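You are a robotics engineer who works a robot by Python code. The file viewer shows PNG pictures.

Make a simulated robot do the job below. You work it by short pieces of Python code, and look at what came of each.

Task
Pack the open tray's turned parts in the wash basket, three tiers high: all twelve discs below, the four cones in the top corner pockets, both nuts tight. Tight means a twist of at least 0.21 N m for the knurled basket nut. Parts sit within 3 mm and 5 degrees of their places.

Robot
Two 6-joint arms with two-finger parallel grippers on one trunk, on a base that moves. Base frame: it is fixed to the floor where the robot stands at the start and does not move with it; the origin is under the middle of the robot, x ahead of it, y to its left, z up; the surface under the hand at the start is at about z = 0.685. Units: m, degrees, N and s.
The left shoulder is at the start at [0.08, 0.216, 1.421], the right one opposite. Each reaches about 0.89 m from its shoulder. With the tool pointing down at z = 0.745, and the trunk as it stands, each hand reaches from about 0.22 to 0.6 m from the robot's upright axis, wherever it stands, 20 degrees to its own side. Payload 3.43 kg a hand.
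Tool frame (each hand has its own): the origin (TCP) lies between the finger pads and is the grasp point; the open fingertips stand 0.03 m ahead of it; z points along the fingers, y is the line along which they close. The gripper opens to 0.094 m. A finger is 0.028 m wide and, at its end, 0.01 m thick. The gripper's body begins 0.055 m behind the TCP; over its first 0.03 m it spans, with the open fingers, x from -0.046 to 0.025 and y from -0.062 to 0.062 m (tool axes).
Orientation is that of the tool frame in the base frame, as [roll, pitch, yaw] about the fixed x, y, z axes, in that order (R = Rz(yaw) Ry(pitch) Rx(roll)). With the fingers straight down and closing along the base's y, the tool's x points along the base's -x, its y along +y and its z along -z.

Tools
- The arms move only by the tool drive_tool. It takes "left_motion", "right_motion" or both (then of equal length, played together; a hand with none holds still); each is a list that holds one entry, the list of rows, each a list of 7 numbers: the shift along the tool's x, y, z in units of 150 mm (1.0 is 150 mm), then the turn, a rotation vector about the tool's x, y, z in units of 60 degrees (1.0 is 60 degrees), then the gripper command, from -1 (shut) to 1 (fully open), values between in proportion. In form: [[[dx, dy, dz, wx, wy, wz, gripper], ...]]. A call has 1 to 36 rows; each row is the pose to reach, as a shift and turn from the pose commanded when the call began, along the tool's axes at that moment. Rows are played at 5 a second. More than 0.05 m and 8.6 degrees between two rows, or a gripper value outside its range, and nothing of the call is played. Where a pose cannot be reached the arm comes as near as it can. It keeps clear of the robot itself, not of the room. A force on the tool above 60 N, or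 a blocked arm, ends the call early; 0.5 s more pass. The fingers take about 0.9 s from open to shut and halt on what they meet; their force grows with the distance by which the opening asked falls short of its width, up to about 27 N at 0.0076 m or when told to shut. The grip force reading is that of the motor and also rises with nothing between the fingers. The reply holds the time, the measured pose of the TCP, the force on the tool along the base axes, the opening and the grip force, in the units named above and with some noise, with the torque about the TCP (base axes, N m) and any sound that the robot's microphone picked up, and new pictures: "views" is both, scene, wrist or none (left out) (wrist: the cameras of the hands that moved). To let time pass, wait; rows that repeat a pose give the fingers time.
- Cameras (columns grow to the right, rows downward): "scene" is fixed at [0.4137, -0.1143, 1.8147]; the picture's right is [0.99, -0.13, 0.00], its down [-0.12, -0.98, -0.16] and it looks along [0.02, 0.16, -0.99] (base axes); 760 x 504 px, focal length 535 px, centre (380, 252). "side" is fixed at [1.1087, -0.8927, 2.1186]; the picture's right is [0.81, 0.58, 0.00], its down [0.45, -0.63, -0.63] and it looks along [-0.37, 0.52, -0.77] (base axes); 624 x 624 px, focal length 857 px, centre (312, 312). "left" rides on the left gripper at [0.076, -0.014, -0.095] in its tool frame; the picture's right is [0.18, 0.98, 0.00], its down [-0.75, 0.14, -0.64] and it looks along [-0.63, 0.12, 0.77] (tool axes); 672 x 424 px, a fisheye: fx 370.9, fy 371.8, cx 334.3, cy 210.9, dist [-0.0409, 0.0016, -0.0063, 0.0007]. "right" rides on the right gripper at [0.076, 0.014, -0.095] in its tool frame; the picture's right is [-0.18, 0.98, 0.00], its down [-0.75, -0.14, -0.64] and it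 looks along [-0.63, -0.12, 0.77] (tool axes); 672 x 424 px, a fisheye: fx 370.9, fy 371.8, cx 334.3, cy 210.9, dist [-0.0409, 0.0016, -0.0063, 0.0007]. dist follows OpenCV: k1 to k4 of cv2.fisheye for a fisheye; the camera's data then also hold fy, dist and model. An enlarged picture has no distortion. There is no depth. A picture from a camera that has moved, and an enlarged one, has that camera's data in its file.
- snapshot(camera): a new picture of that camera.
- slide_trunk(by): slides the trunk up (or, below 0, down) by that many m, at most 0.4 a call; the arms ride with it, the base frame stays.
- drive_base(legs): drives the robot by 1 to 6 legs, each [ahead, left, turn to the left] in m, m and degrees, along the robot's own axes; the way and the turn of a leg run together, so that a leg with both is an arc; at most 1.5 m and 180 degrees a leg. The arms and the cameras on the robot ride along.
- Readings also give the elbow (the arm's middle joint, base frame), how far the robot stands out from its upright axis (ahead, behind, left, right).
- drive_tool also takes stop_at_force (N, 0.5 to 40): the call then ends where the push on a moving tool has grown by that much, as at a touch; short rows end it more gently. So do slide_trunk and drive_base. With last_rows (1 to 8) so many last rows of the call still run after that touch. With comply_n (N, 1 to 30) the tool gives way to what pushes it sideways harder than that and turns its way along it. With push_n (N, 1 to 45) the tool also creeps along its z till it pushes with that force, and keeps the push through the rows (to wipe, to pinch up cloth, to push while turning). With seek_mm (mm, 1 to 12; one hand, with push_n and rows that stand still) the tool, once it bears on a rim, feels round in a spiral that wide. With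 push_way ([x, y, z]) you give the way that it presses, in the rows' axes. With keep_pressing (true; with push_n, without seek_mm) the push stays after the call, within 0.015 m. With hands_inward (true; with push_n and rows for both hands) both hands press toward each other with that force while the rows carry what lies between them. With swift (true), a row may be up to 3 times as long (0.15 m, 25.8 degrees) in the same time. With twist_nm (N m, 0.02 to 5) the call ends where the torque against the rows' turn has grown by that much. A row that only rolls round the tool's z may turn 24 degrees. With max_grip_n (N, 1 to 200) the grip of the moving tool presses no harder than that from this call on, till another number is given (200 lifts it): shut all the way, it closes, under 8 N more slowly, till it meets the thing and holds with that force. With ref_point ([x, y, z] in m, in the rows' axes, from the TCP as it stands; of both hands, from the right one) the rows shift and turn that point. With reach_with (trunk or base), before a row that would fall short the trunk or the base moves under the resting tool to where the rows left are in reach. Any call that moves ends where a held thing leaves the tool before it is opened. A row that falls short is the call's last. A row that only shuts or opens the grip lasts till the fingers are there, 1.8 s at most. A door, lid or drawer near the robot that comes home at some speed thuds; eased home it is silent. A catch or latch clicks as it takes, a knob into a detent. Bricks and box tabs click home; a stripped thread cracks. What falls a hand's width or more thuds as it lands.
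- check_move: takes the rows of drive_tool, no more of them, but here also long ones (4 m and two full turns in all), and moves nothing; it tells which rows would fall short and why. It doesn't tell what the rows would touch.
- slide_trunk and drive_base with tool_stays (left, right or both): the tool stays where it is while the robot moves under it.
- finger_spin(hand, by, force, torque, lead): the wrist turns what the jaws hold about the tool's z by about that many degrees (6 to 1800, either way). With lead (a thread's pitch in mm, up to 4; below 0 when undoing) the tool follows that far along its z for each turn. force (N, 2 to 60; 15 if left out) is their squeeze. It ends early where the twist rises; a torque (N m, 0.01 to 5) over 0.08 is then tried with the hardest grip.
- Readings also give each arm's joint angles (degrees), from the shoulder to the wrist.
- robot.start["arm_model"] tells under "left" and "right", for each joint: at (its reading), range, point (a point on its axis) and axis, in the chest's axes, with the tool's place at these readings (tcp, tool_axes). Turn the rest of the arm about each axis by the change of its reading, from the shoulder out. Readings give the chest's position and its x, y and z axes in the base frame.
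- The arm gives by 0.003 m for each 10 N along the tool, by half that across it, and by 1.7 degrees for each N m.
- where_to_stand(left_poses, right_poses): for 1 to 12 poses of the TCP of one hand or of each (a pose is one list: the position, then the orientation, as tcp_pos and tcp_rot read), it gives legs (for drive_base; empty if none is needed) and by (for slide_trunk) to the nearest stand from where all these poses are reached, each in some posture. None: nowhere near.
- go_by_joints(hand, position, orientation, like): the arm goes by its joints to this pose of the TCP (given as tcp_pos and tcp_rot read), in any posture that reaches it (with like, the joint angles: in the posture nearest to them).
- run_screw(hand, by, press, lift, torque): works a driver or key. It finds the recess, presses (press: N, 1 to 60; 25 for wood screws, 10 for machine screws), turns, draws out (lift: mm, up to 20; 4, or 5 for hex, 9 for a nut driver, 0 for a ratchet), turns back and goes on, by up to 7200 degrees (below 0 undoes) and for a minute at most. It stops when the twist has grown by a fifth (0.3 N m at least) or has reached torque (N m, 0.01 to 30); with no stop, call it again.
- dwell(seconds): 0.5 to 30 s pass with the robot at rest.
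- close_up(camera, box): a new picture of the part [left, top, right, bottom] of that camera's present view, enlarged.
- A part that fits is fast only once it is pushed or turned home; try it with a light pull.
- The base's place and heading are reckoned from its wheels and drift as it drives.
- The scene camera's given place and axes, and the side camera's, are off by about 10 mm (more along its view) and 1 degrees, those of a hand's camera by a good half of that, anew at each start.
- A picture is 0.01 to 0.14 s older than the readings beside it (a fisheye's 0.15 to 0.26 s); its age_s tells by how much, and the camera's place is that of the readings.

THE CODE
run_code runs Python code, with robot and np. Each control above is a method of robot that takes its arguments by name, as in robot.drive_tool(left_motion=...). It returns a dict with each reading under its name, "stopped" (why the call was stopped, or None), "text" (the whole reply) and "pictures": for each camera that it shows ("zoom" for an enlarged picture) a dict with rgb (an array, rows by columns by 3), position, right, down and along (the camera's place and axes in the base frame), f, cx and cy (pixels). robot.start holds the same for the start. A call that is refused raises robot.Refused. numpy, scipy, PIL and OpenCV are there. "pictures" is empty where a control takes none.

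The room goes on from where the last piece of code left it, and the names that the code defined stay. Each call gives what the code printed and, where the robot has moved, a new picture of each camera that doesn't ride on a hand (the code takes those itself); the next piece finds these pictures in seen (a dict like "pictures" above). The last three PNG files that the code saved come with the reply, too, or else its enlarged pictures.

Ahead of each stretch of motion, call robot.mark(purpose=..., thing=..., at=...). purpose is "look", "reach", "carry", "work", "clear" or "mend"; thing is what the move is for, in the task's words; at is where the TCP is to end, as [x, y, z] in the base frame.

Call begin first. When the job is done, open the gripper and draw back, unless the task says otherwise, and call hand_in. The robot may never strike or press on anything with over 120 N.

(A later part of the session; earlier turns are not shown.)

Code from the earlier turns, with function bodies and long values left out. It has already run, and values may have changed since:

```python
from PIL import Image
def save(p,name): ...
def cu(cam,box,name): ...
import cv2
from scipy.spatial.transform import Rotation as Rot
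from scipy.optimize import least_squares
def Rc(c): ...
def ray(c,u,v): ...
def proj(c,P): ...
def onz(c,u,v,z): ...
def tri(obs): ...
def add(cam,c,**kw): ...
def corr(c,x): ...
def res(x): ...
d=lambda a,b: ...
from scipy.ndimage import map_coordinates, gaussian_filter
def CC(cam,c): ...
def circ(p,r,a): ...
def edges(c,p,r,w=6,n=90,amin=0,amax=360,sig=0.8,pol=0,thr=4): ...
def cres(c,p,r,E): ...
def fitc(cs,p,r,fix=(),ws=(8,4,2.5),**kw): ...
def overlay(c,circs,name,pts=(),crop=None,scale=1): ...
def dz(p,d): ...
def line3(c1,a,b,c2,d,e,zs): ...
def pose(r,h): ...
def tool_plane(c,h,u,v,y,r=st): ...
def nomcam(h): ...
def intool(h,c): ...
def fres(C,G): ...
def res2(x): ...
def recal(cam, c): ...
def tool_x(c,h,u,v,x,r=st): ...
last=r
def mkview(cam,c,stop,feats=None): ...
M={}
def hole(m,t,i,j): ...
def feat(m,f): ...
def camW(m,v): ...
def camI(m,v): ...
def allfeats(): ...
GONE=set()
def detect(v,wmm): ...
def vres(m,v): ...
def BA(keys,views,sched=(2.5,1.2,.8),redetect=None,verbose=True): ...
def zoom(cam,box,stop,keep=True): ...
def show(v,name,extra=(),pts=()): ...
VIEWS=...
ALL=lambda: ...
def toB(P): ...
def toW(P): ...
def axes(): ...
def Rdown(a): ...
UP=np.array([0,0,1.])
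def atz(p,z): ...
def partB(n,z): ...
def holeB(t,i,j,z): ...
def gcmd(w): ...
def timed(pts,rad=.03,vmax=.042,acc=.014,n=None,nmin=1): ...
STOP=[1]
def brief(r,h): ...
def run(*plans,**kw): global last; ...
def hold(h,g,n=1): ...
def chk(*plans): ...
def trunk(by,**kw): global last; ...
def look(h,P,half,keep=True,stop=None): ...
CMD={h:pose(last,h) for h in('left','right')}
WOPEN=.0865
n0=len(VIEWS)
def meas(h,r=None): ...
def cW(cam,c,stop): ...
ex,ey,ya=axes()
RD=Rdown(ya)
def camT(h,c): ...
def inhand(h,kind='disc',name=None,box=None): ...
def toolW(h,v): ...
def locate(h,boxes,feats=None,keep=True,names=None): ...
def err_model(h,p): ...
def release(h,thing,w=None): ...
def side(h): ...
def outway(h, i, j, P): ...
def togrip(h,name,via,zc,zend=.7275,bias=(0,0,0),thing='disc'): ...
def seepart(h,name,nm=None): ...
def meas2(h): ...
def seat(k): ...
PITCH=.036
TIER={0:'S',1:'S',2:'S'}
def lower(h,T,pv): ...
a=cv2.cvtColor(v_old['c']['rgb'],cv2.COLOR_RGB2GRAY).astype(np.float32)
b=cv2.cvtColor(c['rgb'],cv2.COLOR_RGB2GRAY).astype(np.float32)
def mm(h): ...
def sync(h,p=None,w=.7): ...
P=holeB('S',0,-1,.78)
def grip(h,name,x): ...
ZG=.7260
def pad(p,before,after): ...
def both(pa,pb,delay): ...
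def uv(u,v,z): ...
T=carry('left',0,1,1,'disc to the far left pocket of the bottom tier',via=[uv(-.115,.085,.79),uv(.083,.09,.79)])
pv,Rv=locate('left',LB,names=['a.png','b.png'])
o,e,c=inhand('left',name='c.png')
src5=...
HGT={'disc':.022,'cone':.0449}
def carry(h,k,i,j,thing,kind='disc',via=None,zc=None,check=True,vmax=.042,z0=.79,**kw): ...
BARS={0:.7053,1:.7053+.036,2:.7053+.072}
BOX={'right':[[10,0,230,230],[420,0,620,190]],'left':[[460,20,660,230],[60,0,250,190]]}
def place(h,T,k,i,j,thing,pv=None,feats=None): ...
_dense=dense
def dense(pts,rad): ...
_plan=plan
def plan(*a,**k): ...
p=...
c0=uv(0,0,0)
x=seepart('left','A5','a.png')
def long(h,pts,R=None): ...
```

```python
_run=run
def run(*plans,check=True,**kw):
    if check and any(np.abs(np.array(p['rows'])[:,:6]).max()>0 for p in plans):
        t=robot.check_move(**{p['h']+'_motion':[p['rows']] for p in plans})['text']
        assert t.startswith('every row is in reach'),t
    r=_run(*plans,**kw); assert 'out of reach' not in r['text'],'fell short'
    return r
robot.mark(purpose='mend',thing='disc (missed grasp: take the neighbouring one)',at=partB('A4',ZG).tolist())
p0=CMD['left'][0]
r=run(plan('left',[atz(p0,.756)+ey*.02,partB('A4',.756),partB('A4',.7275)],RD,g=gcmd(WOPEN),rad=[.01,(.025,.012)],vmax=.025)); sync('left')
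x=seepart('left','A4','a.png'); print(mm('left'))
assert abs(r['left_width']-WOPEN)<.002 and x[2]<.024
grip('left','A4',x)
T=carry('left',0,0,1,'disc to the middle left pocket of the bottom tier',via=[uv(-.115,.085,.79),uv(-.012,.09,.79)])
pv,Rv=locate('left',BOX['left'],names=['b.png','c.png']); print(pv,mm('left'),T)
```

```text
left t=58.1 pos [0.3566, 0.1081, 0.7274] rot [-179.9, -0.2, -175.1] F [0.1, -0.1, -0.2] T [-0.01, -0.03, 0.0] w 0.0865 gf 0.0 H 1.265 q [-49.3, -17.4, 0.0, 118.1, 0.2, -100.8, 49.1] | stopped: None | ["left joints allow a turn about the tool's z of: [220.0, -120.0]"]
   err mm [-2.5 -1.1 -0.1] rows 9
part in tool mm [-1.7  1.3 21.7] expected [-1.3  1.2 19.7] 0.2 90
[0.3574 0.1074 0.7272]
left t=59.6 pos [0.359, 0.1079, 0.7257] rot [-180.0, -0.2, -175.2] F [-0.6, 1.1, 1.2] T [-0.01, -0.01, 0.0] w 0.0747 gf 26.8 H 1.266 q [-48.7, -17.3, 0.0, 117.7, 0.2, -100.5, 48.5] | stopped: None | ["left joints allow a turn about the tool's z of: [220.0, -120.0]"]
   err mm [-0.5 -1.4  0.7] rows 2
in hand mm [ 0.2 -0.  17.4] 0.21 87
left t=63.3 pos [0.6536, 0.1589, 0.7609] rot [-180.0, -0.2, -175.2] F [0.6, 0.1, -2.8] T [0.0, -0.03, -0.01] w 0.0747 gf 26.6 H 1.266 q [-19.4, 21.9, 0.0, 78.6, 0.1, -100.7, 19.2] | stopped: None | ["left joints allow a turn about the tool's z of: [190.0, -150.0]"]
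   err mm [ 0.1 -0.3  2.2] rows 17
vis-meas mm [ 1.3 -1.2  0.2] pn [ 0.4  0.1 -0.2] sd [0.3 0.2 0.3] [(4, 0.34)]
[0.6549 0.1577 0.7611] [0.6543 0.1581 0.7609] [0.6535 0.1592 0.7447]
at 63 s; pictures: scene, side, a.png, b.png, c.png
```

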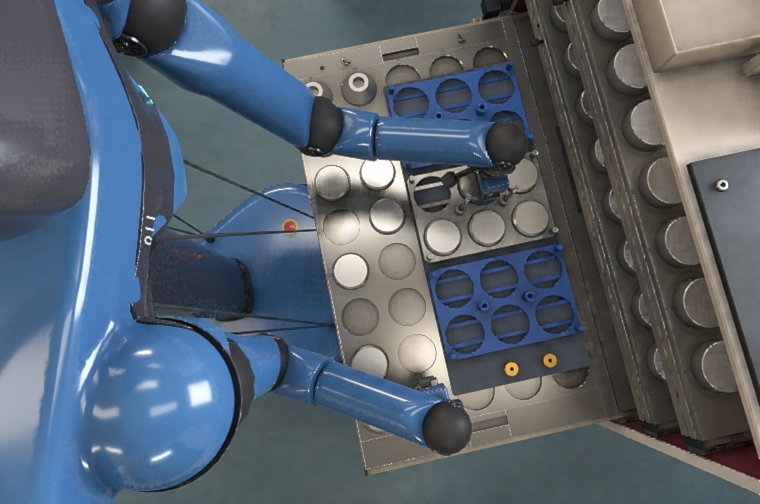

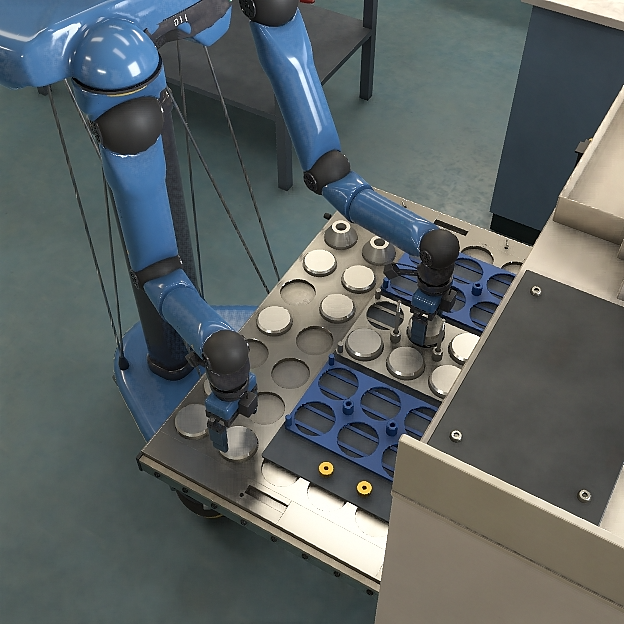

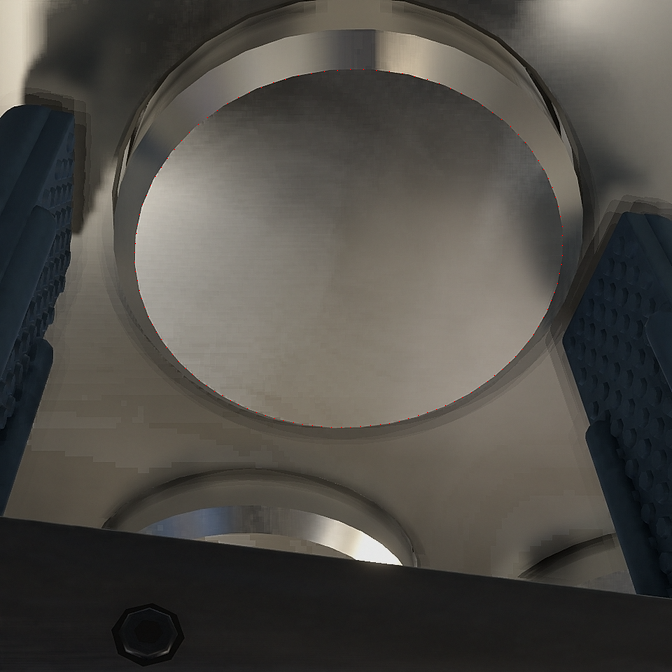

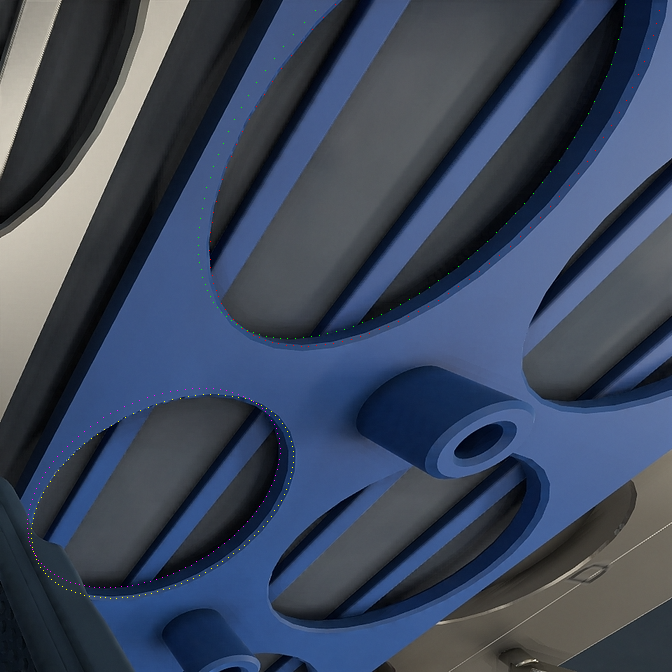

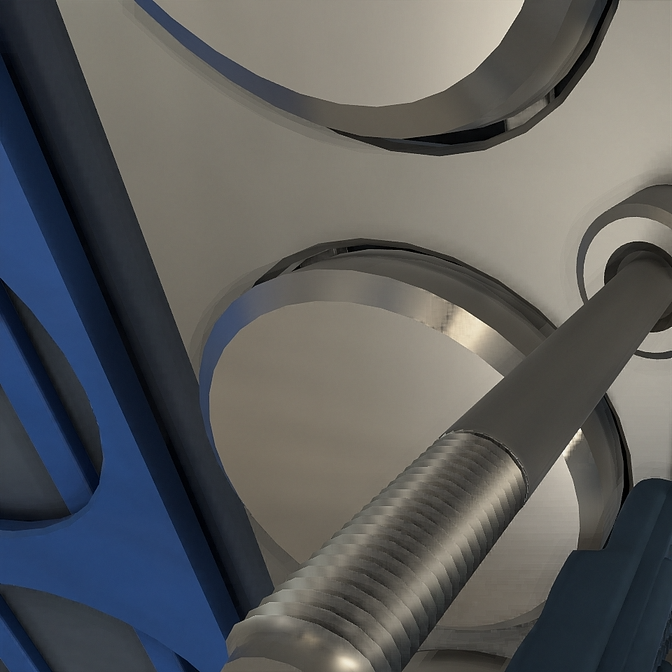

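```python
def lower(h,T,pv):
    q=pv.copy(); q[:2]=T[:2]+.8*(pv[:2]-T[:2]); CMD[h]=(q,RD); tg=T-UP*.001
    return run(plan(h,[atz(tg,tg[2]+.009),tg],RD,rad=.004,vmax=.005,acc=.0015),stop_at_force=6)
place('left',T,0,0,1,'disc in the middle left pocket',pv=.7*pv+.3*mm('left'))
togrip('left','B4',[uv(-.012,.09,.78),uv(-.10,.085,.78)],.782,zend=.728)
x=seepart('left','B4','a.png'); assert x[2]<.024
grip('left','B4',x)
T=carry('left',0,-1,1,'disc to the near left pocket of the bottom tier')
pv,Rv=locate('left',BOX['left'],names=['b.png','c.png']); print(pv,mm('left'),T)
```

```text
left t=65.2 pos [0.6544, 0.1589, 0.7453] rot [-180.0, -0.2, -175.2] F [-0.2, 0.1, -1.2] T [-0.01, 0.05, -0.01] w 0.0747 gf 26.8 H 1.266 q [-19.3, 21.6, 0.0, 76.3, 0.1, -98.1, 19.0] | stopped: stopped in row 6 (left hand): the force on the tool changed by as much as was asked; the commanded pose now lies on the row's line, as far along as the tool got | ["left joints allow a turn about the tool's z of: [190.0, -150.0]", "stopped in row 6 (left hand): the force on the tool changed by as much as was asked; the commanded pose now lies on the row's line, as far along as the tool got"]
   err mm [ 0.9 -0.3  1.6] rows 6
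seat dz mm 0.5 xy [ 1.1 -0.5]
Traceback (most recent call last):
  File "code42", line 5, in <module>
    place('left',T,0,0,1,'disc in the middle left pocket',pv=.7*pv+.3*mm('left'))
    ~~~~~^^^^^^^^^^^^^^^^^^^^^^^^^^^^^^^^^^^^^^^^^^^^^^^^^^^^^^^^^^^^^^^^^^^^^^^^
AssertionError: not seated
at 65 s; pictures: scene, side
```

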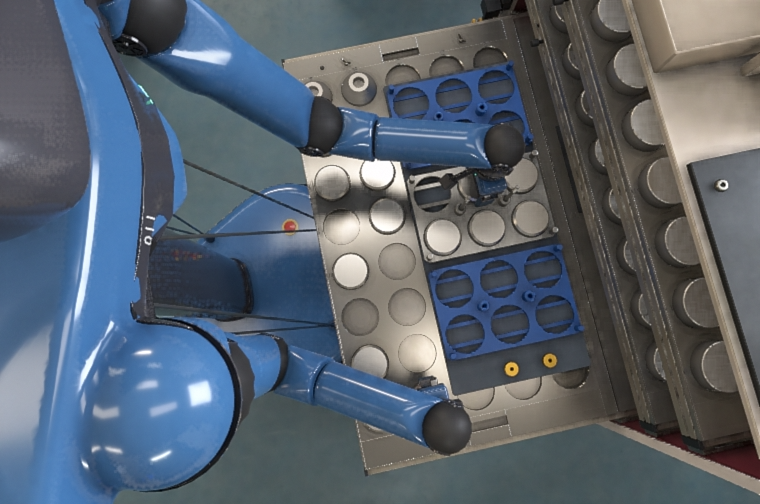

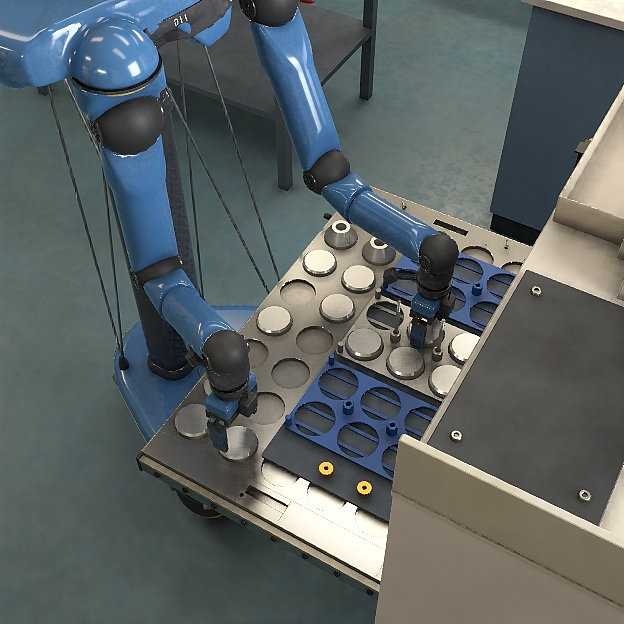

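```python
def place(h,T,k,i,j,thing,pv=None,feats=None):
    if pv is None:
        pv,Rv=locate(h,BOX[h],feats=feats); m=mm(h)
        assert np.abs(pv-m).max()<.0025,(pv,m)
        pv=.7*pv+.3*m
    r=lower(h,T,pv); m=mm(h); print('seat dz mm',round((m[2]-T[2])*1e3,1),'xy',((m-T)[:2]*1e3).round(1))
    assert m[2]-T[2]<.0022 and (r['stopped'] or r[h+'_force'][2]>-1.6 or m[2]-T[2]<.0005), 'not seated'
    release(h,thing); GONE.add((TIER[k],i,j))
release('left','disc in the middle left pocket'); GONE.add(('S',0,1))
togrip('left','B4',[uv(-.012,.09,.78),uv(-.10,.085,.78)],.782,zend=.728)
x=seepart('left','B4','a.png'); assert x[2]<.024
grip('left','B4',x)
T=carry('left',0,-1,1,'disc to the near left pocket of the bottom tier')
pv,Rv=locate('left',BOX['left'],names=['b.png','c.png']); print(pv,mm('left'),T)
```

```text
left t=66.0 pos [0.6528, 0.1599, 0.7449] rot [-180.0, -0.3, -175.2] F [0.6, -0.3, -0.3] T [0.01, 0.0, 0.03] w 0.0866 gf 0.1 H 1.266 q [-19.3, 21.5, 0.0, 76.4, 0.1, -98.1, 19.0] | stopped: None | ["left joints allow a turn about the tool's z of: [190.0, -150.0]"]
   err mm [-1.6  1.  -0.4] rows 1
left t=69.1 pos [0.4591, 0.1182, 0.7277] rot [-180.0, -0.3, -175.2] F [-0.6, -0.2, -0.3] T [0.0, 0.0, -0.02] w 0.0866 gf 0.1 H 1.266 q [-35.2, -5.3, 0.0, 107.4, 0.2, -102.4, 34.9] | stopped: None | ["left joints allow a turn about the tool's z of: [200.0, -130.0]"]
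   err mm [ 0.8  0.2 -0.3] rows 14
part in tool mm [ 0.4  0.4 21.4] expected [ 1.   0.1 20.3] 0.23 89
left t=70.9 pos [0.4576, 0.1184, 0.7269] rot [-180.0, 0.2, -175.3] F [-0.6, -0.3, 1.1] T [0.0, -0.03, 0.02] w 0.0756 gf 27.2 H 1.266 q [-35.2, -5.7, 0.0, 107.6, 0.0, -101.7, 35.0] | stopped: None | ["left joints allow a turn about the tool's z of: [200.0, -130.0]"]
   err mm [-1.3  0.1  1.1] rows 2
in hand mm [-0.2 -0.  18.7] 0.2 90
left t=73.4 pos [0.5571, 0.152, 0.7593] rot [-180.0, 0.2, -175.3] F [-0.4, -0.1, -2.9] T [-0.04, 0.01, 0.0] w 0.0756 gf 27.3 H 1.266 q [-23.8, 7.0, 0.0, 99.2, 0.1, -106.0, 23.6] | stopped: None | ["left joints allow a turn about the tool's z of: [190.0, -140.0]"]
   err mm [-1.3  0.9 -0.7] rows 11
vis-meas mm [ 0.8 -0.3 -0.3] pn [ 0.4  0.  -0.7] sd [0.2 0.2 0.3] [(3, 0.37)]
[0.5579 0.1517 0.759 ] [0.5578 0.1517 0.7589] [0.5584 0.1511 0.746 ]
at 73 s; pictures: scene, side, a.png, b.png, c.png
```

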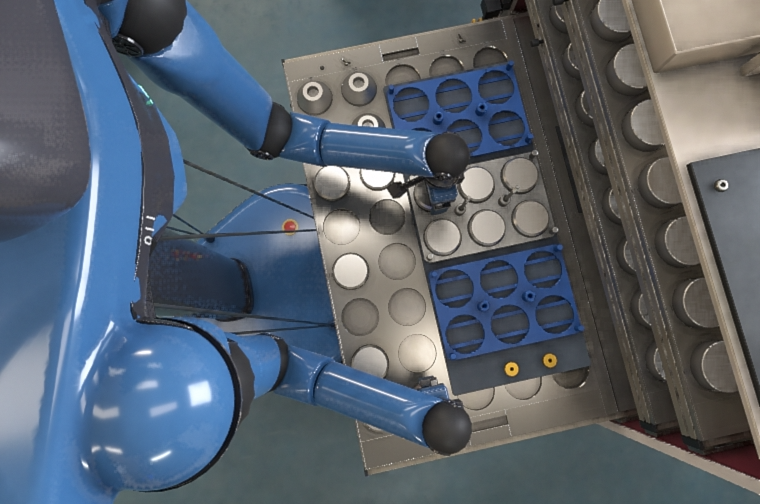

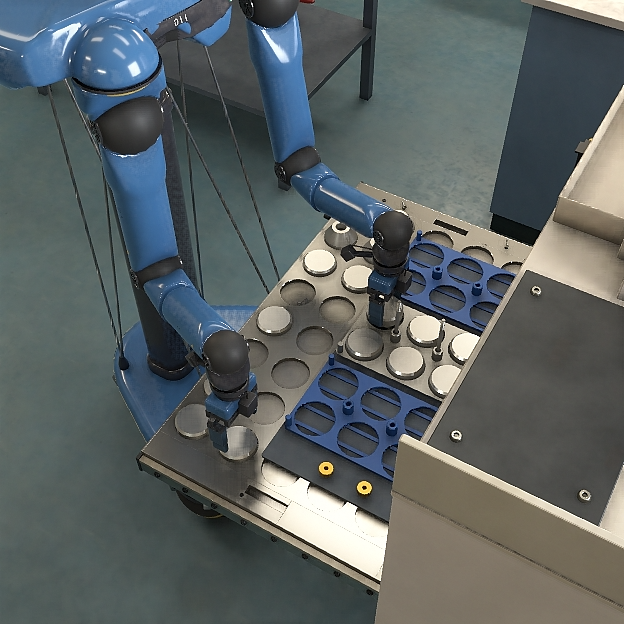

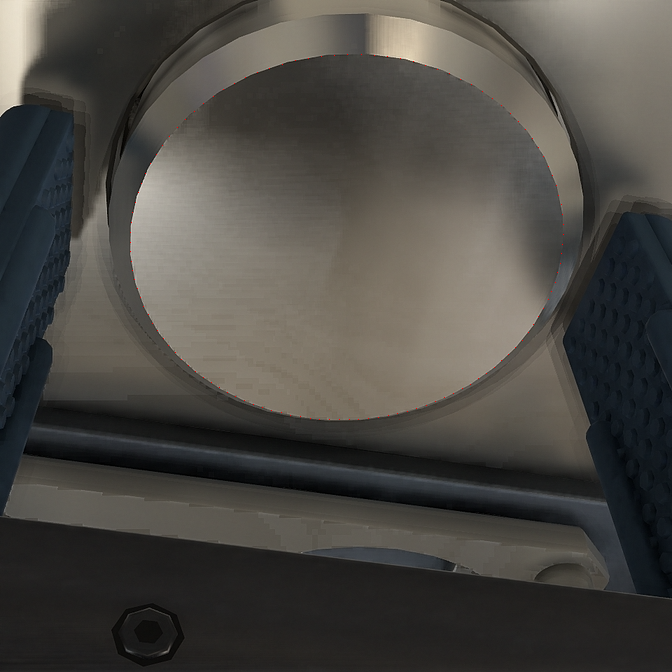

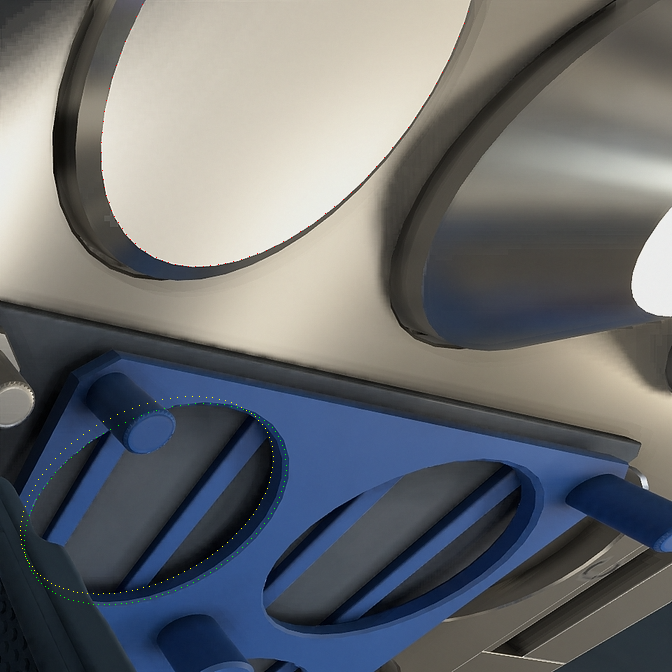

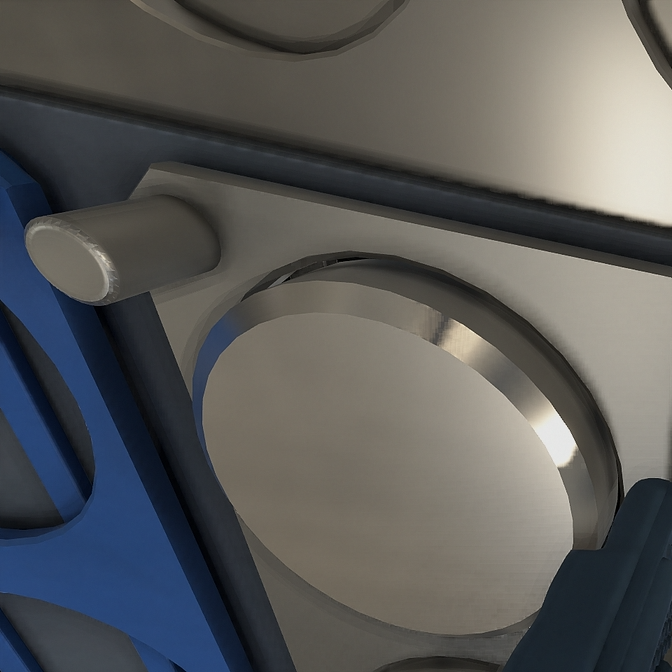

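```python
place('left',T,0,-1,1,'disc in the near left pocket',pv=.7*pv+.3*mm('left'))
robot.mark(purpose='clear',thing='disc in the near left pocket',at=(CMD['left'][0]+UP*.04).tolist())
r=trunk(.04); sync('left'); sync('right')
def sleeveW(t,s,z):
    x,y,a=M[t]; return np.array([x+s*np.cos(a)*M['tier'][1]/2,y+s*np.sin(a)*M['tier'][1]/2,z])
RL=Rdown(ya-np.pi/2)
P=toB(sleeveW('L',1,.747))
robot.mark(purpose='reach',thing='second tier, by its far sleeve',at=P.tolist())
p=plan('left',[CMD['left'][0]+ey*.05+ex*.01,atz(P,.785),P],RL,g=gcmd(.042),rad=[.03,(.03,.012)],rspan=(0,.78))
c0=uv(0,0,0); print(np.c_[(p['P']-c0)@ex,(p['P']-c0)@ey,p['P'][:,2],np.array(p['rows'])[:,5]*60])
r=run(p); sync('left')
n0=len(VIEWS)
a=zoom('left',[200,60,480,290],STOP[0]); b=zoom('left',[20,0,260,230],STOP[0]); c=zoom('left',[440,20,660,260],STOP[0]); d_=zoom('left',[200,0,480,130],STOP[0])
SD=BA([],VIEWS[n0:],sched=(3,1.5,.8))
show(a,'a.png',extra=[(sleeveW('L',1,.736),.0095)]);show(b,'b.png');show(c,'c.png')
```

```text
left t=74.6 pos [0.5574, 0.1524, 0.7466] rot [-180.0, 0.2, -175.3] F [0.3, 0.4, -2.2] T [0.03, 0.05, -0.04] w 0.0756 gf 27.2 H 1.266 q [-23.8, 6.7, 0.0, 97.2, 0.1, -103.8, 23.6] | stopped: None | ["left joints allow a turn about the tool's z of: [190.0, -140.0]"]
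   err mm [-1.   1.3  1.6] rows 5
seat dz mm 0.9 xy [-0.5  0.5]
Traceback (most recent call last):
  File "code44", line 2, in <module>
    place('left',T,0,-1,1,'disc in the near left pocket',pv=.7*pv+.3*mm('left'))
    ~~~~~^^^^^^^^^^^^^^^^^^^^^^^^^^^^^^^^^^^^^^^^^^^^^^^^^^^^^^^^^^^^^^^^^^^^^^^
  File "code43", line 8, in place
    assert m[2]-T[2]<.0022 and (r['stopped'] or r[h+'_force'][2]>-1.6 or m[2]-T[2]<.0005), 'not seated'
           ^^^^^^^^^^^^^^^^^^^^^^^^^^^^^^^^^^^^^^^^^^^^^^^^^^^^^^^^^^^^^^^^^^^^^^^^^^^^^^
AssertionError: not seated
at 75 s; pictures: scene, side
```

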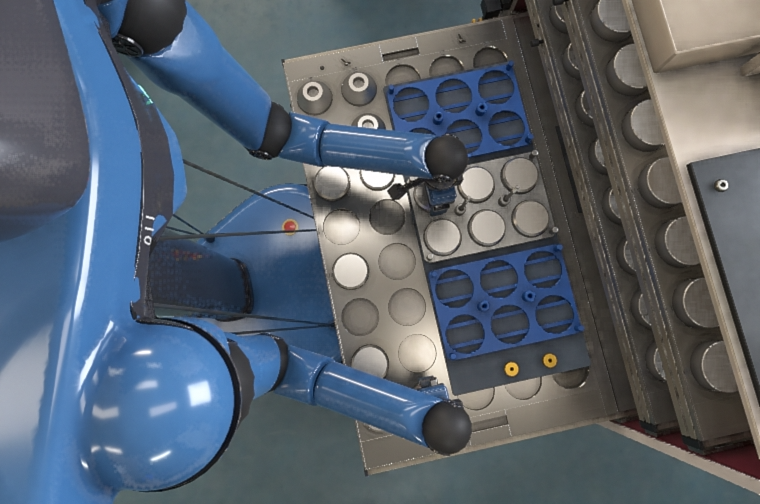

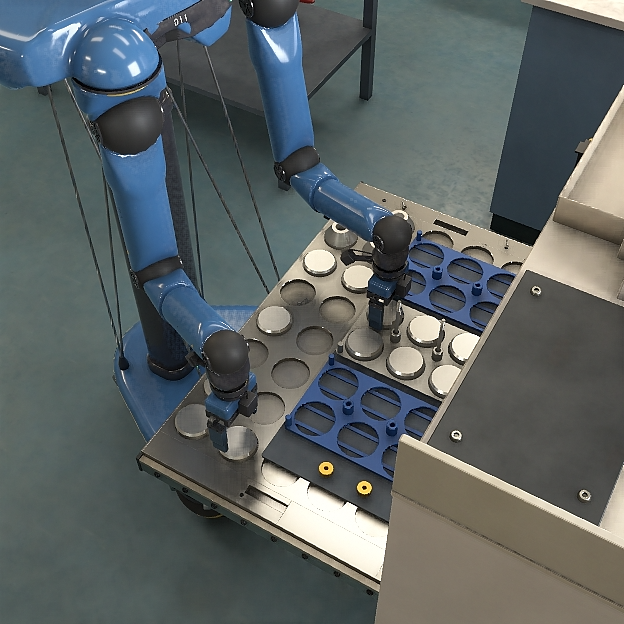

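```python
def place(h,T,k,i,j,thing,pv=None,feats=None):
    if pv is None:
        pv,Rv=locate(h,BOX[h],feats=feats); m=mm(h)
        assert np.abs(pv-m).max()<.0025,(pv,m)
        pv=.7*pv+.3*m
    r=lower(h,T,pv); m=mm(h); print('seat dz mm',round((m[2]-T[2])*1e3,1),'xy',((m-T)[:2]*1e3).round(1))
    assert m[2]-T[2]<.002, 'not seated'
    release(h,thing); GONE.add((TIER[k],i,j))
release('left','disc in the near left pocket'); GONE.add(('S',-1,1))
robot.mark(purpose='clear',thing='disc in the near left pocket',at=(CMD['left'][0]+UP*.04).tolist())
r=trunk(.04); sync('left'); sync('right')
def sleeveW(t,s,z):
    x,y,a=M[t]; return np.array([x+s*np.cos(a)*M['tier'][1]/2,y+s*np.sin(a)*M['tier'][1]/2,z])
RL=Rdown(ya-np.pi/2)
P=toB(sleeveW('L',1,.747))
robot.mark(purpose='reach',thing='second tier, by its far sleeve',at=P.tolist())
p=plan('left',[CMD['left'][0]+ey*.05+ex*.01,atz(P,.785),P],RL,g=gcmd(.042),rad=[.03,(.03,.012)],rspan=(0,.78))
c0=uv(0,0,0); print(np.c_[(p['P']-c0)@ex,(p['P']-c0)@ey,p['P'][:,2],np.array(p['rows'])[:,5]*60])
r=run(p); sync('left')
n0=len(VIEWS)
a=zoom('left',[200,60,480,290],STOP[0]); b=zoom('left',[20,0,260,230],STOP[0]); c=zoom('left',[440,20,660,260],STOP[0]); d_=zoom('left',[200,0,480,130],STOP[0])
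SD=BA([],VIEWS[n0:],sched=(3,1.5,.8))
show(a,'a.png',extra=[(sleeveW('L',1,.736),.0095)]);show(b,'b.png');show(c,'c.png')
```

```text
left t=75.4 pos [0.5579, 0.1523, 0.7463] rot [-180.0, 0.2, -175.3] F [-0.4, 0.0, -0.4] T [-0.02, 0.02, -0.01] w 0.0864 gf 0.1 H 1.266 q [-23.8, 6.8, 0.0, 97.1, 0.1, -103.7, 23.5] | stopped: None | ["left joints allow a turn about the tool's z of: [190.0, -140.0]"]
   err mm [-0.5  1.2  1.3] rows 1
left t=76.5 pos [0.5574, 0.1517, 0.7854] rot [-180.0, 0.2, -175.3] F [0.1, -0.1, -0.6] T [-0.02, 0.03, 0.02] w 0.0864 gf 0.1 H 1.306 q [-23.8, 6.8, 0.0, 97.0, 0.1, -103.7, 23.5] | stopped: None | []
   err mm [-1.   0.4 -0.5]
right t=76.5 pos [0.492, -0.272, 0.8215] rot [180.0, -0.1, -174.9] F [-0.1, -0.5, -1.0] T [0.01, -0.02, 0.0] w 0.0864 gf 0.1 H 1.306 q [29.3, -7.3, 0.0, 119.4, -0.1, -112.2, -29.3] | stopped: None | []
   err mm [-0.4  1.  -1.3]
[[-0.0944  0.0514  0.7853  5.1339]
 [-0.0926  0.0605  0.7853 10.855 ]
 [-0.0895  0.0748  0.7853 17.0659]
 [-0.0819  0.0932  0.7853 23.669 ]
 [-0.0674  0.1116  0.7852 30.5667]
 [-0.0476  0.128   0.7852 37.6615]
 [-0.0274  0.1444  0.7852 44.8558]
 [-0.0073  0.1607  0.7851 52.052 ]
 [ 0.0124  0.1766  0.7851 59.1526]
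 [ 0.0283  0.1896  0.7849 66.0601]
 [ 0.04    0.199   0.7828 72.6768]
 [ 0.0465  0.2043  0.7777 78.9053]
 [ 0.0476  0.2052  0.7686 84.6479]
 [ 0.0476  0.2052  0.7577 89.8071]
 [ 0.0476  0.2052  0.7519 90.    ]
 [ 0.0476  0.2052  0.7493 90.    ]
 [ 0.0476  0.2052  0.7477 90.    ]
 [ 0.0476  0.2052  0.747  90.    ]]
left t=80.4 pos [0.686, 0.3202, 0.7462] rot [-179.8, -0.3, 95.4] F [0.1, -0.4, -1.0] T [0.01, 0.0, -0.02] w 0.0418 gf 0.1 H 1.306 q [-0.5, 25.5, 0.0, 63.4, -0.2, -89.0, -89.4] | stopped: None | ["left joints allow a turn about the tool's z of: [80.0, -260.0]"]
   err mm [-1.3 -0.1 -0.8] rows 18
pn_left_38 [0.5 0.3 0. ] [-0.    0.01  0.  ] +- [0.2 0.2 0.2] [0.05 0.04 0.04]
[('l', 38, 1, 1.06), ('l', 38, 3, 0.35), ('l', 38, 1, 0.16), ('l', 38, 1, 0.96)]
at 80 s; pictures: scene, side, a.png, b.png, c.png
```

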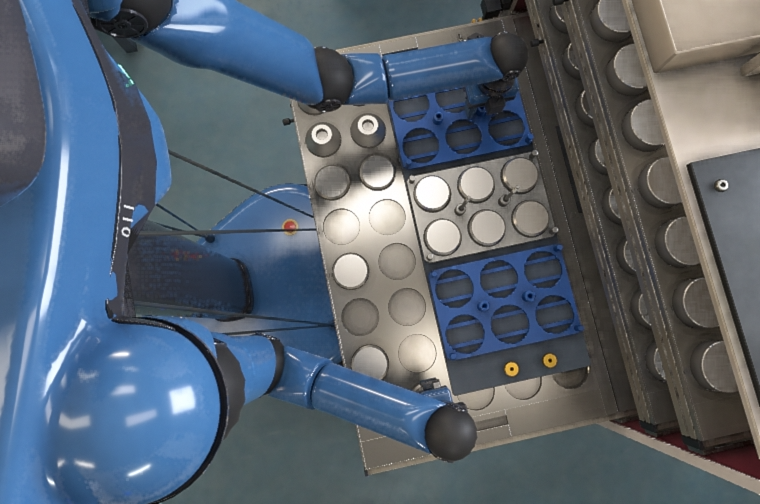

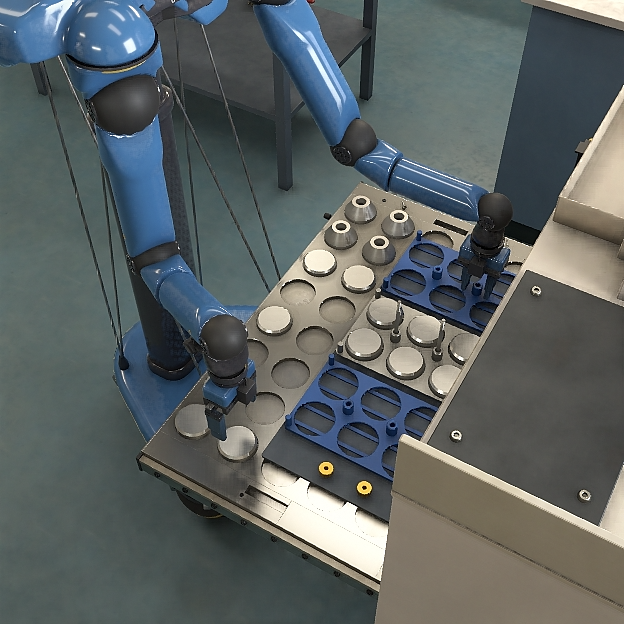

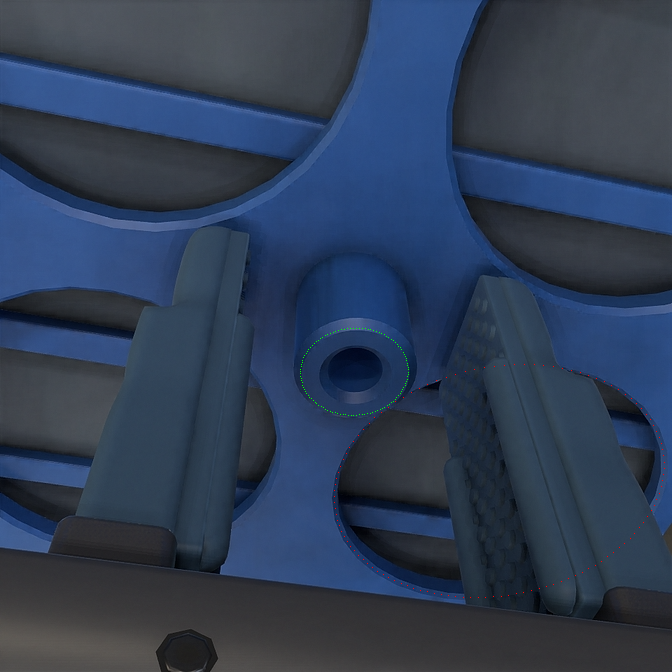

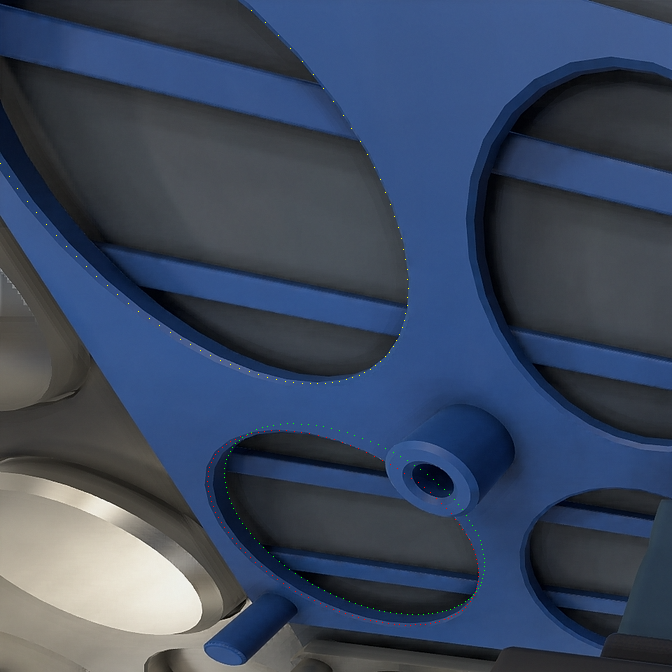

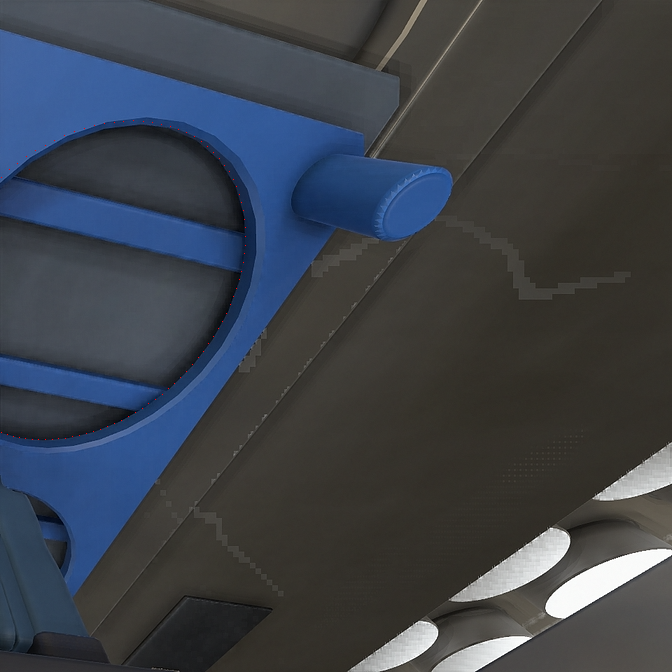

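```python
src6='''
from scipy.spatial import ConvexHull
def occluded(c,P,w):
    # rays from the camera (tool frame) to points P that pass through the fingers or the gripper body
    o=c['position']; occ=np.zeros(len(P),bool)
    boxes=[([-.016,w/2-.003,-.06],[.016,w/2+.017,.032]),([-.016,-w/2-.017,-.06],[.016,-w/2+.003,.032]),([-.026,-.048,-.12],[.026,.048,-.052])]
    d=P-o
    for lo,hi in boxes:
        t0=(np.array(lo)-o)/d; t1=(np.array(hi)-o)/d
        a=np.minimum(t0,t1).max(1); b=np.maximum(t0,t1).min(1); occ|=(a<b)&(a<1)&(b>0)
    return occ
def pedges(c,P,Pn,w,thr=3):
    # P: points on a curve, Pn: points a little along it
    if '_g' not in c: c['_g']=gaussian_filter(c['rgb'].astype(np.float32),(.8,.8,0))
    g=c['_g']; u=proj(c,P); t=proj(c,Pn)-u; t/=np.linalg.norm(t,axis=1)[:,None]; nn=np.c_[t[:,1],-t[:,0]]
    ppm=c['f']/((P-c['position'])@c['along'])/1000; H,W=g.shape[:2]; out=[]
    for i in range(len(P)):
        if ppm[i]<=0 or ppm[i]>30: continue
        ww=max(w*ppm[i],2.5); s=np.arange(-ww,ww+.01,.25); q=u[i]+s[:,None]*nn[i]
        if q.min()<2 or q[:,0].max()>W-3 or q[:,1].max()>H-3: continue
        v=np.stack([map_coordinates(g[...,k],[q[:,1],q[:,0]],order=1) for k in range(3)],1); m=np.linalg.norm(v[4:]-v[:-4],axis=1)/1.73; j=np.argmax(m)
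        if m[j]<thr or j==0 or j==len(m)-1: continue
        lo=max(j-4,0);hi=min(j+5,len(m)); wt=np.clip(m[lo:hi]-.6*m[j],0,None); sj=(s[2:-2][lo:hi]*wt).sum()/wt.sum()
        out.append(np.r_[i,u[i]+sj*nn[i],nn[i],ppm[i]])
    return np.array(out).reshape(-1,6)
def tierpts(camloc,holes=None):
    T=M['tier']; P=[];Pn=[]
    for i in(-1,0,1):
        for j in(-1,1):
            if holes is not None and (i,j) not in holes: continue
            c=np.array([i*T[1],j*T[1]/2,0]); a=np.linspace(0,2*np.pi,72,endpoint=False)
            for k in a:
                n=np.array([np.cos(k),np.sin(k),0]); d=c+n*.04-camloc; s=(n@d)/abs(d[2])
                if s>.2: z,r=T[4]-T[3],T[6]
                elif s<-.05: z,r=(0,T[5]) if s<-.5 else (-.001,T[6])
                else: continue
                p=c+n*r+[0,0,z]
                if abs(abs(p[1]-c[1])-.0205)<.006: continue
                P.append(p); Pn.append(p+1e-4*np.array([-n[1],n[0],0]))
    return np.array(P),np.array(Pn)
def fittier(cs,t,R,w,sched=(3,1.5,.8,.6),names=None,holes=None,mask=True):
    for wm in sched:
        D=[]
        for c in cs:
            P,Pn=tierpts(R.T@(c['position']-t),holes); Q=P@R.T+t
            k=~occluded(c,Q,w) if mask else np.ones(len(P),bool)
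            E=pedges(c,Q[k],Pn[k]@R.T+t,wm); D.append((c,P[k][E[:,0].astype(int)],E))
        def f(x):
            R2=Rot.from_rotvec(x[3:]).as_matrix()@R
            return np.concatenate([np.sum((proj(c,P@R2.T+t+x[:3])-E[:,1:3])*E[:,3:5],1)/np.hypot(.4,.15*E[:,5]) for c,P,E in D if len(E)])
        s=least_squares(f,np.zeros(6),loss='cauchy',f_scale=max(1,wm),x_scale=[1e-3]*3+[1e-2]*3); t=t+s.x[:3]; R=Rot.from_rotvec(s.x[3:]).as_matrix()@R
    print('tier fit',round(np.median(np.abs(s.fun)),2),len(s.fun))
    if names:
        for (c,P,E),nm in zip(D,names):
            im=c['rgb'].copy()
            for q in proj(c,P@R.T+t): cv2.circle(im,(int(round(q[0])),int(round(q[1]))),1,(255,255,0),-1)
            Image.fromarray(im).save(nm)
    return t,R
TB={'left':[[200,0,480,280],[20,0,260,230],[440,20,660,260],[60,100,260,290]],'right':[[190,0,470,280],[410,0,650,230],[10,20,230,260],[410,100,610,290]]}
def tierinhand(h,t,R,w=.022,names=None,**kw):
    cs=[camT(h,robot.close_up(camera=h,box=b)['pictures']['zoom']) for b in TB[h]]
    t,R=fittier(cs,t,R,w,names=names,**kw)
    Rt=meas2(h)[1]; Rw=Rt@R
    print('sleeves in tool mm',[((t+R@[s*M['tier'][1]/2,0,0])*1e3).round(1) for s in(-1,1)],'world rpy',Rot.from_matrix(Rw).as_euler('xyz',degrees=True).round(2))
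    return t,R
'''
exec(src6)
pW=toB(np.r_[M['L'][:2],M['tier'][3]]); RW=Rot.from_rotvec([0,0,M['L'][2]-M['drift'][2]]).as_matrix()
p_,R_=meas2('left'); tt,Rr=tierinhand('left',R_.T@(pW-p_),R_.T@RW,w=.042)
r=run(hold('left',-1))
tt,Rr=tierinhand('left',tt,Rr,names=['a.png','b.png','c.png'])
```

```text
tier fit 0.88 227
sleeves in tool mm [array([  0.8, -94.1,  35.3]), array([-0.4,  0.9, 34.2])] world rpy [ 0.34 -0.45  4.56]
left t=82.0 pos [0.6863, 0.3202, 0.7464] rot [-179.8, -0.2, 94.9] F [0.2, -0.1, 0.2] T [-0.03, -0.03, 0.02] w 0.0217 gf 27.2 H 1.306 q [-0.5, 25.6, 0.0, 63.4, -0.2, -89.0, -89.7] | stopped: None | ["left joints allow a turn about the tool's z of: [80.0, -260.0]"]
   err mm [-0.4 -0.1 -0.4] rows 1
tier fit 0.37 295
sleeves in tool mm [array([ -0.3, -95.1,  35.9]), array([-0.4, -0.1, 35.8])] world rpy [0.06 0.09 4.86]
at 82 s; pictures: scene, side, a.png, b.png, c.png
```

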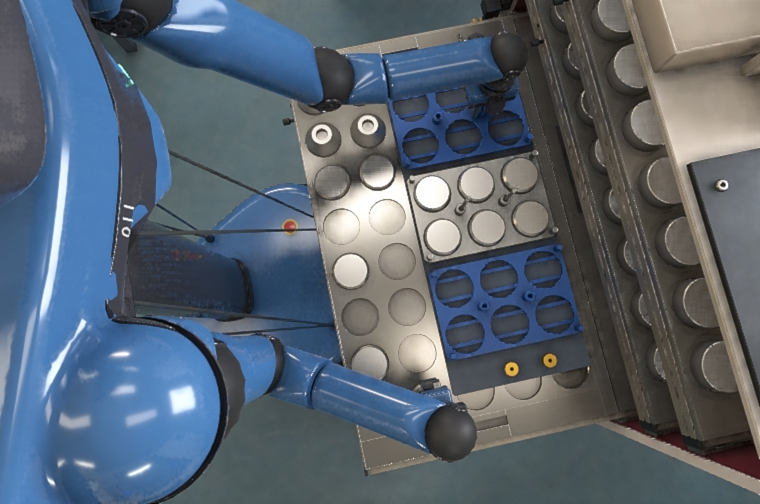

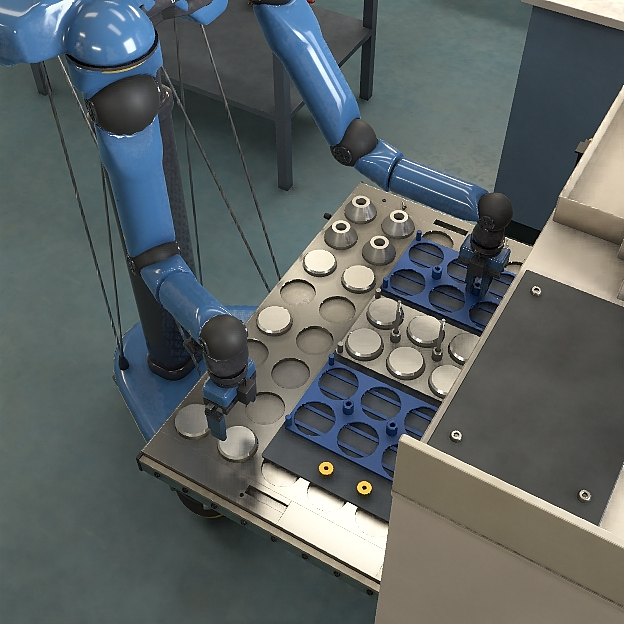

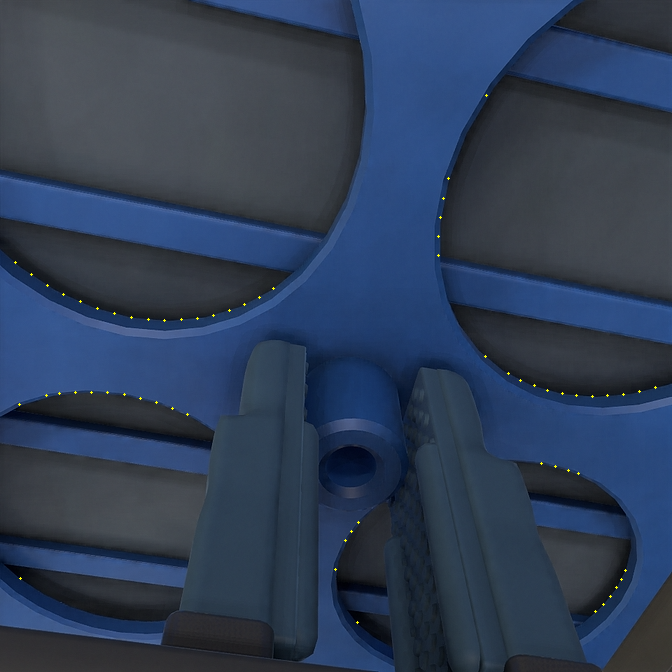

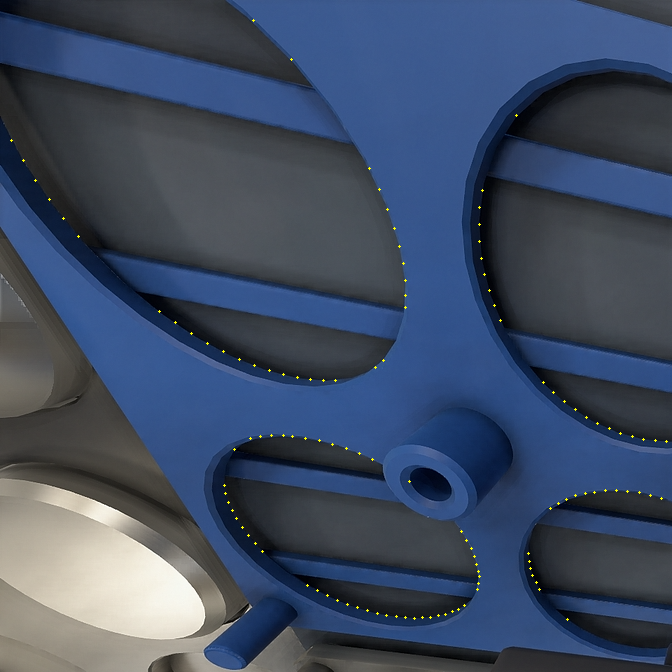

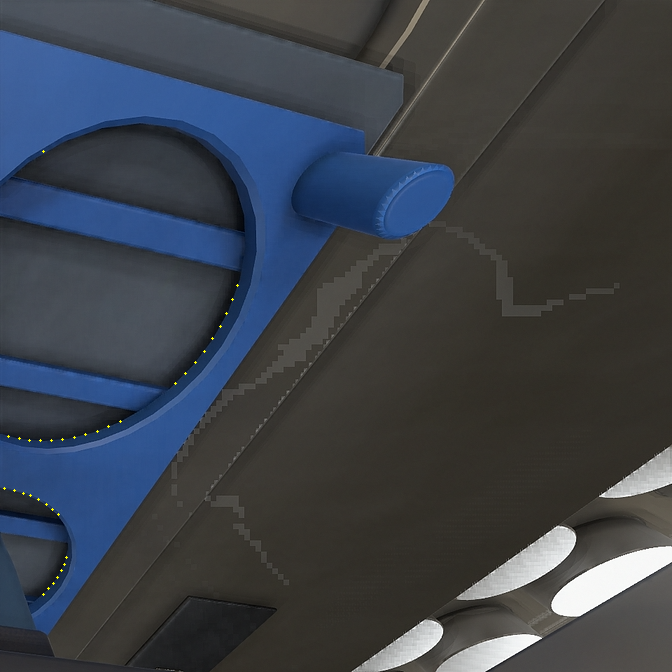

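```python
CMD['left']=(mm('left'),RL); GONE.add('L')
P0=CMD['left'][0]
TT=toB(sleeveW('S',1,.747+.036))
robot.mark(purpose='carry',thing='second tier onto the rods',at=TT.tolist())
r=run(plan('left',[P0+UP*.02,P0+UP*.07-ex*.008-ey*.005],RL,g=-1,rad=.01,vmax=.02,acc=.006))
tt,Rr=tierinhand('left',tt,Rr,names=['a.png','b.png','c.png'],sched=(6,3,1.5,.8,.6))
```

```text
left t=83.9 pos [0.6787, 0.3181, 0.8176] rot [179.9, -0.2, 94.9] F [-0.2, 0.0, -2.3] T [0.01, -0.12, -0.05] w 0.0217 gf 27.1 H 1.306 q [-0.9, 23.8, 0.0, 78.9, -0.2, -102.6, -89.3] | stopped: None | ["left joints allow a turn about the tool's z of: [80.0, -260.0]"]
   err mm [-0.5  3.6  1.1] rows 8
tier fit 0.56 285
sleeves in tool mm [array([ -0.2, -95.1,  35.8]), array([-0.1, -0.1, 35.5])] world rpy [ 0.13 -0.26  4.86]
at 84 s; pictures: scene, side, a.png, b.png, c.png
```

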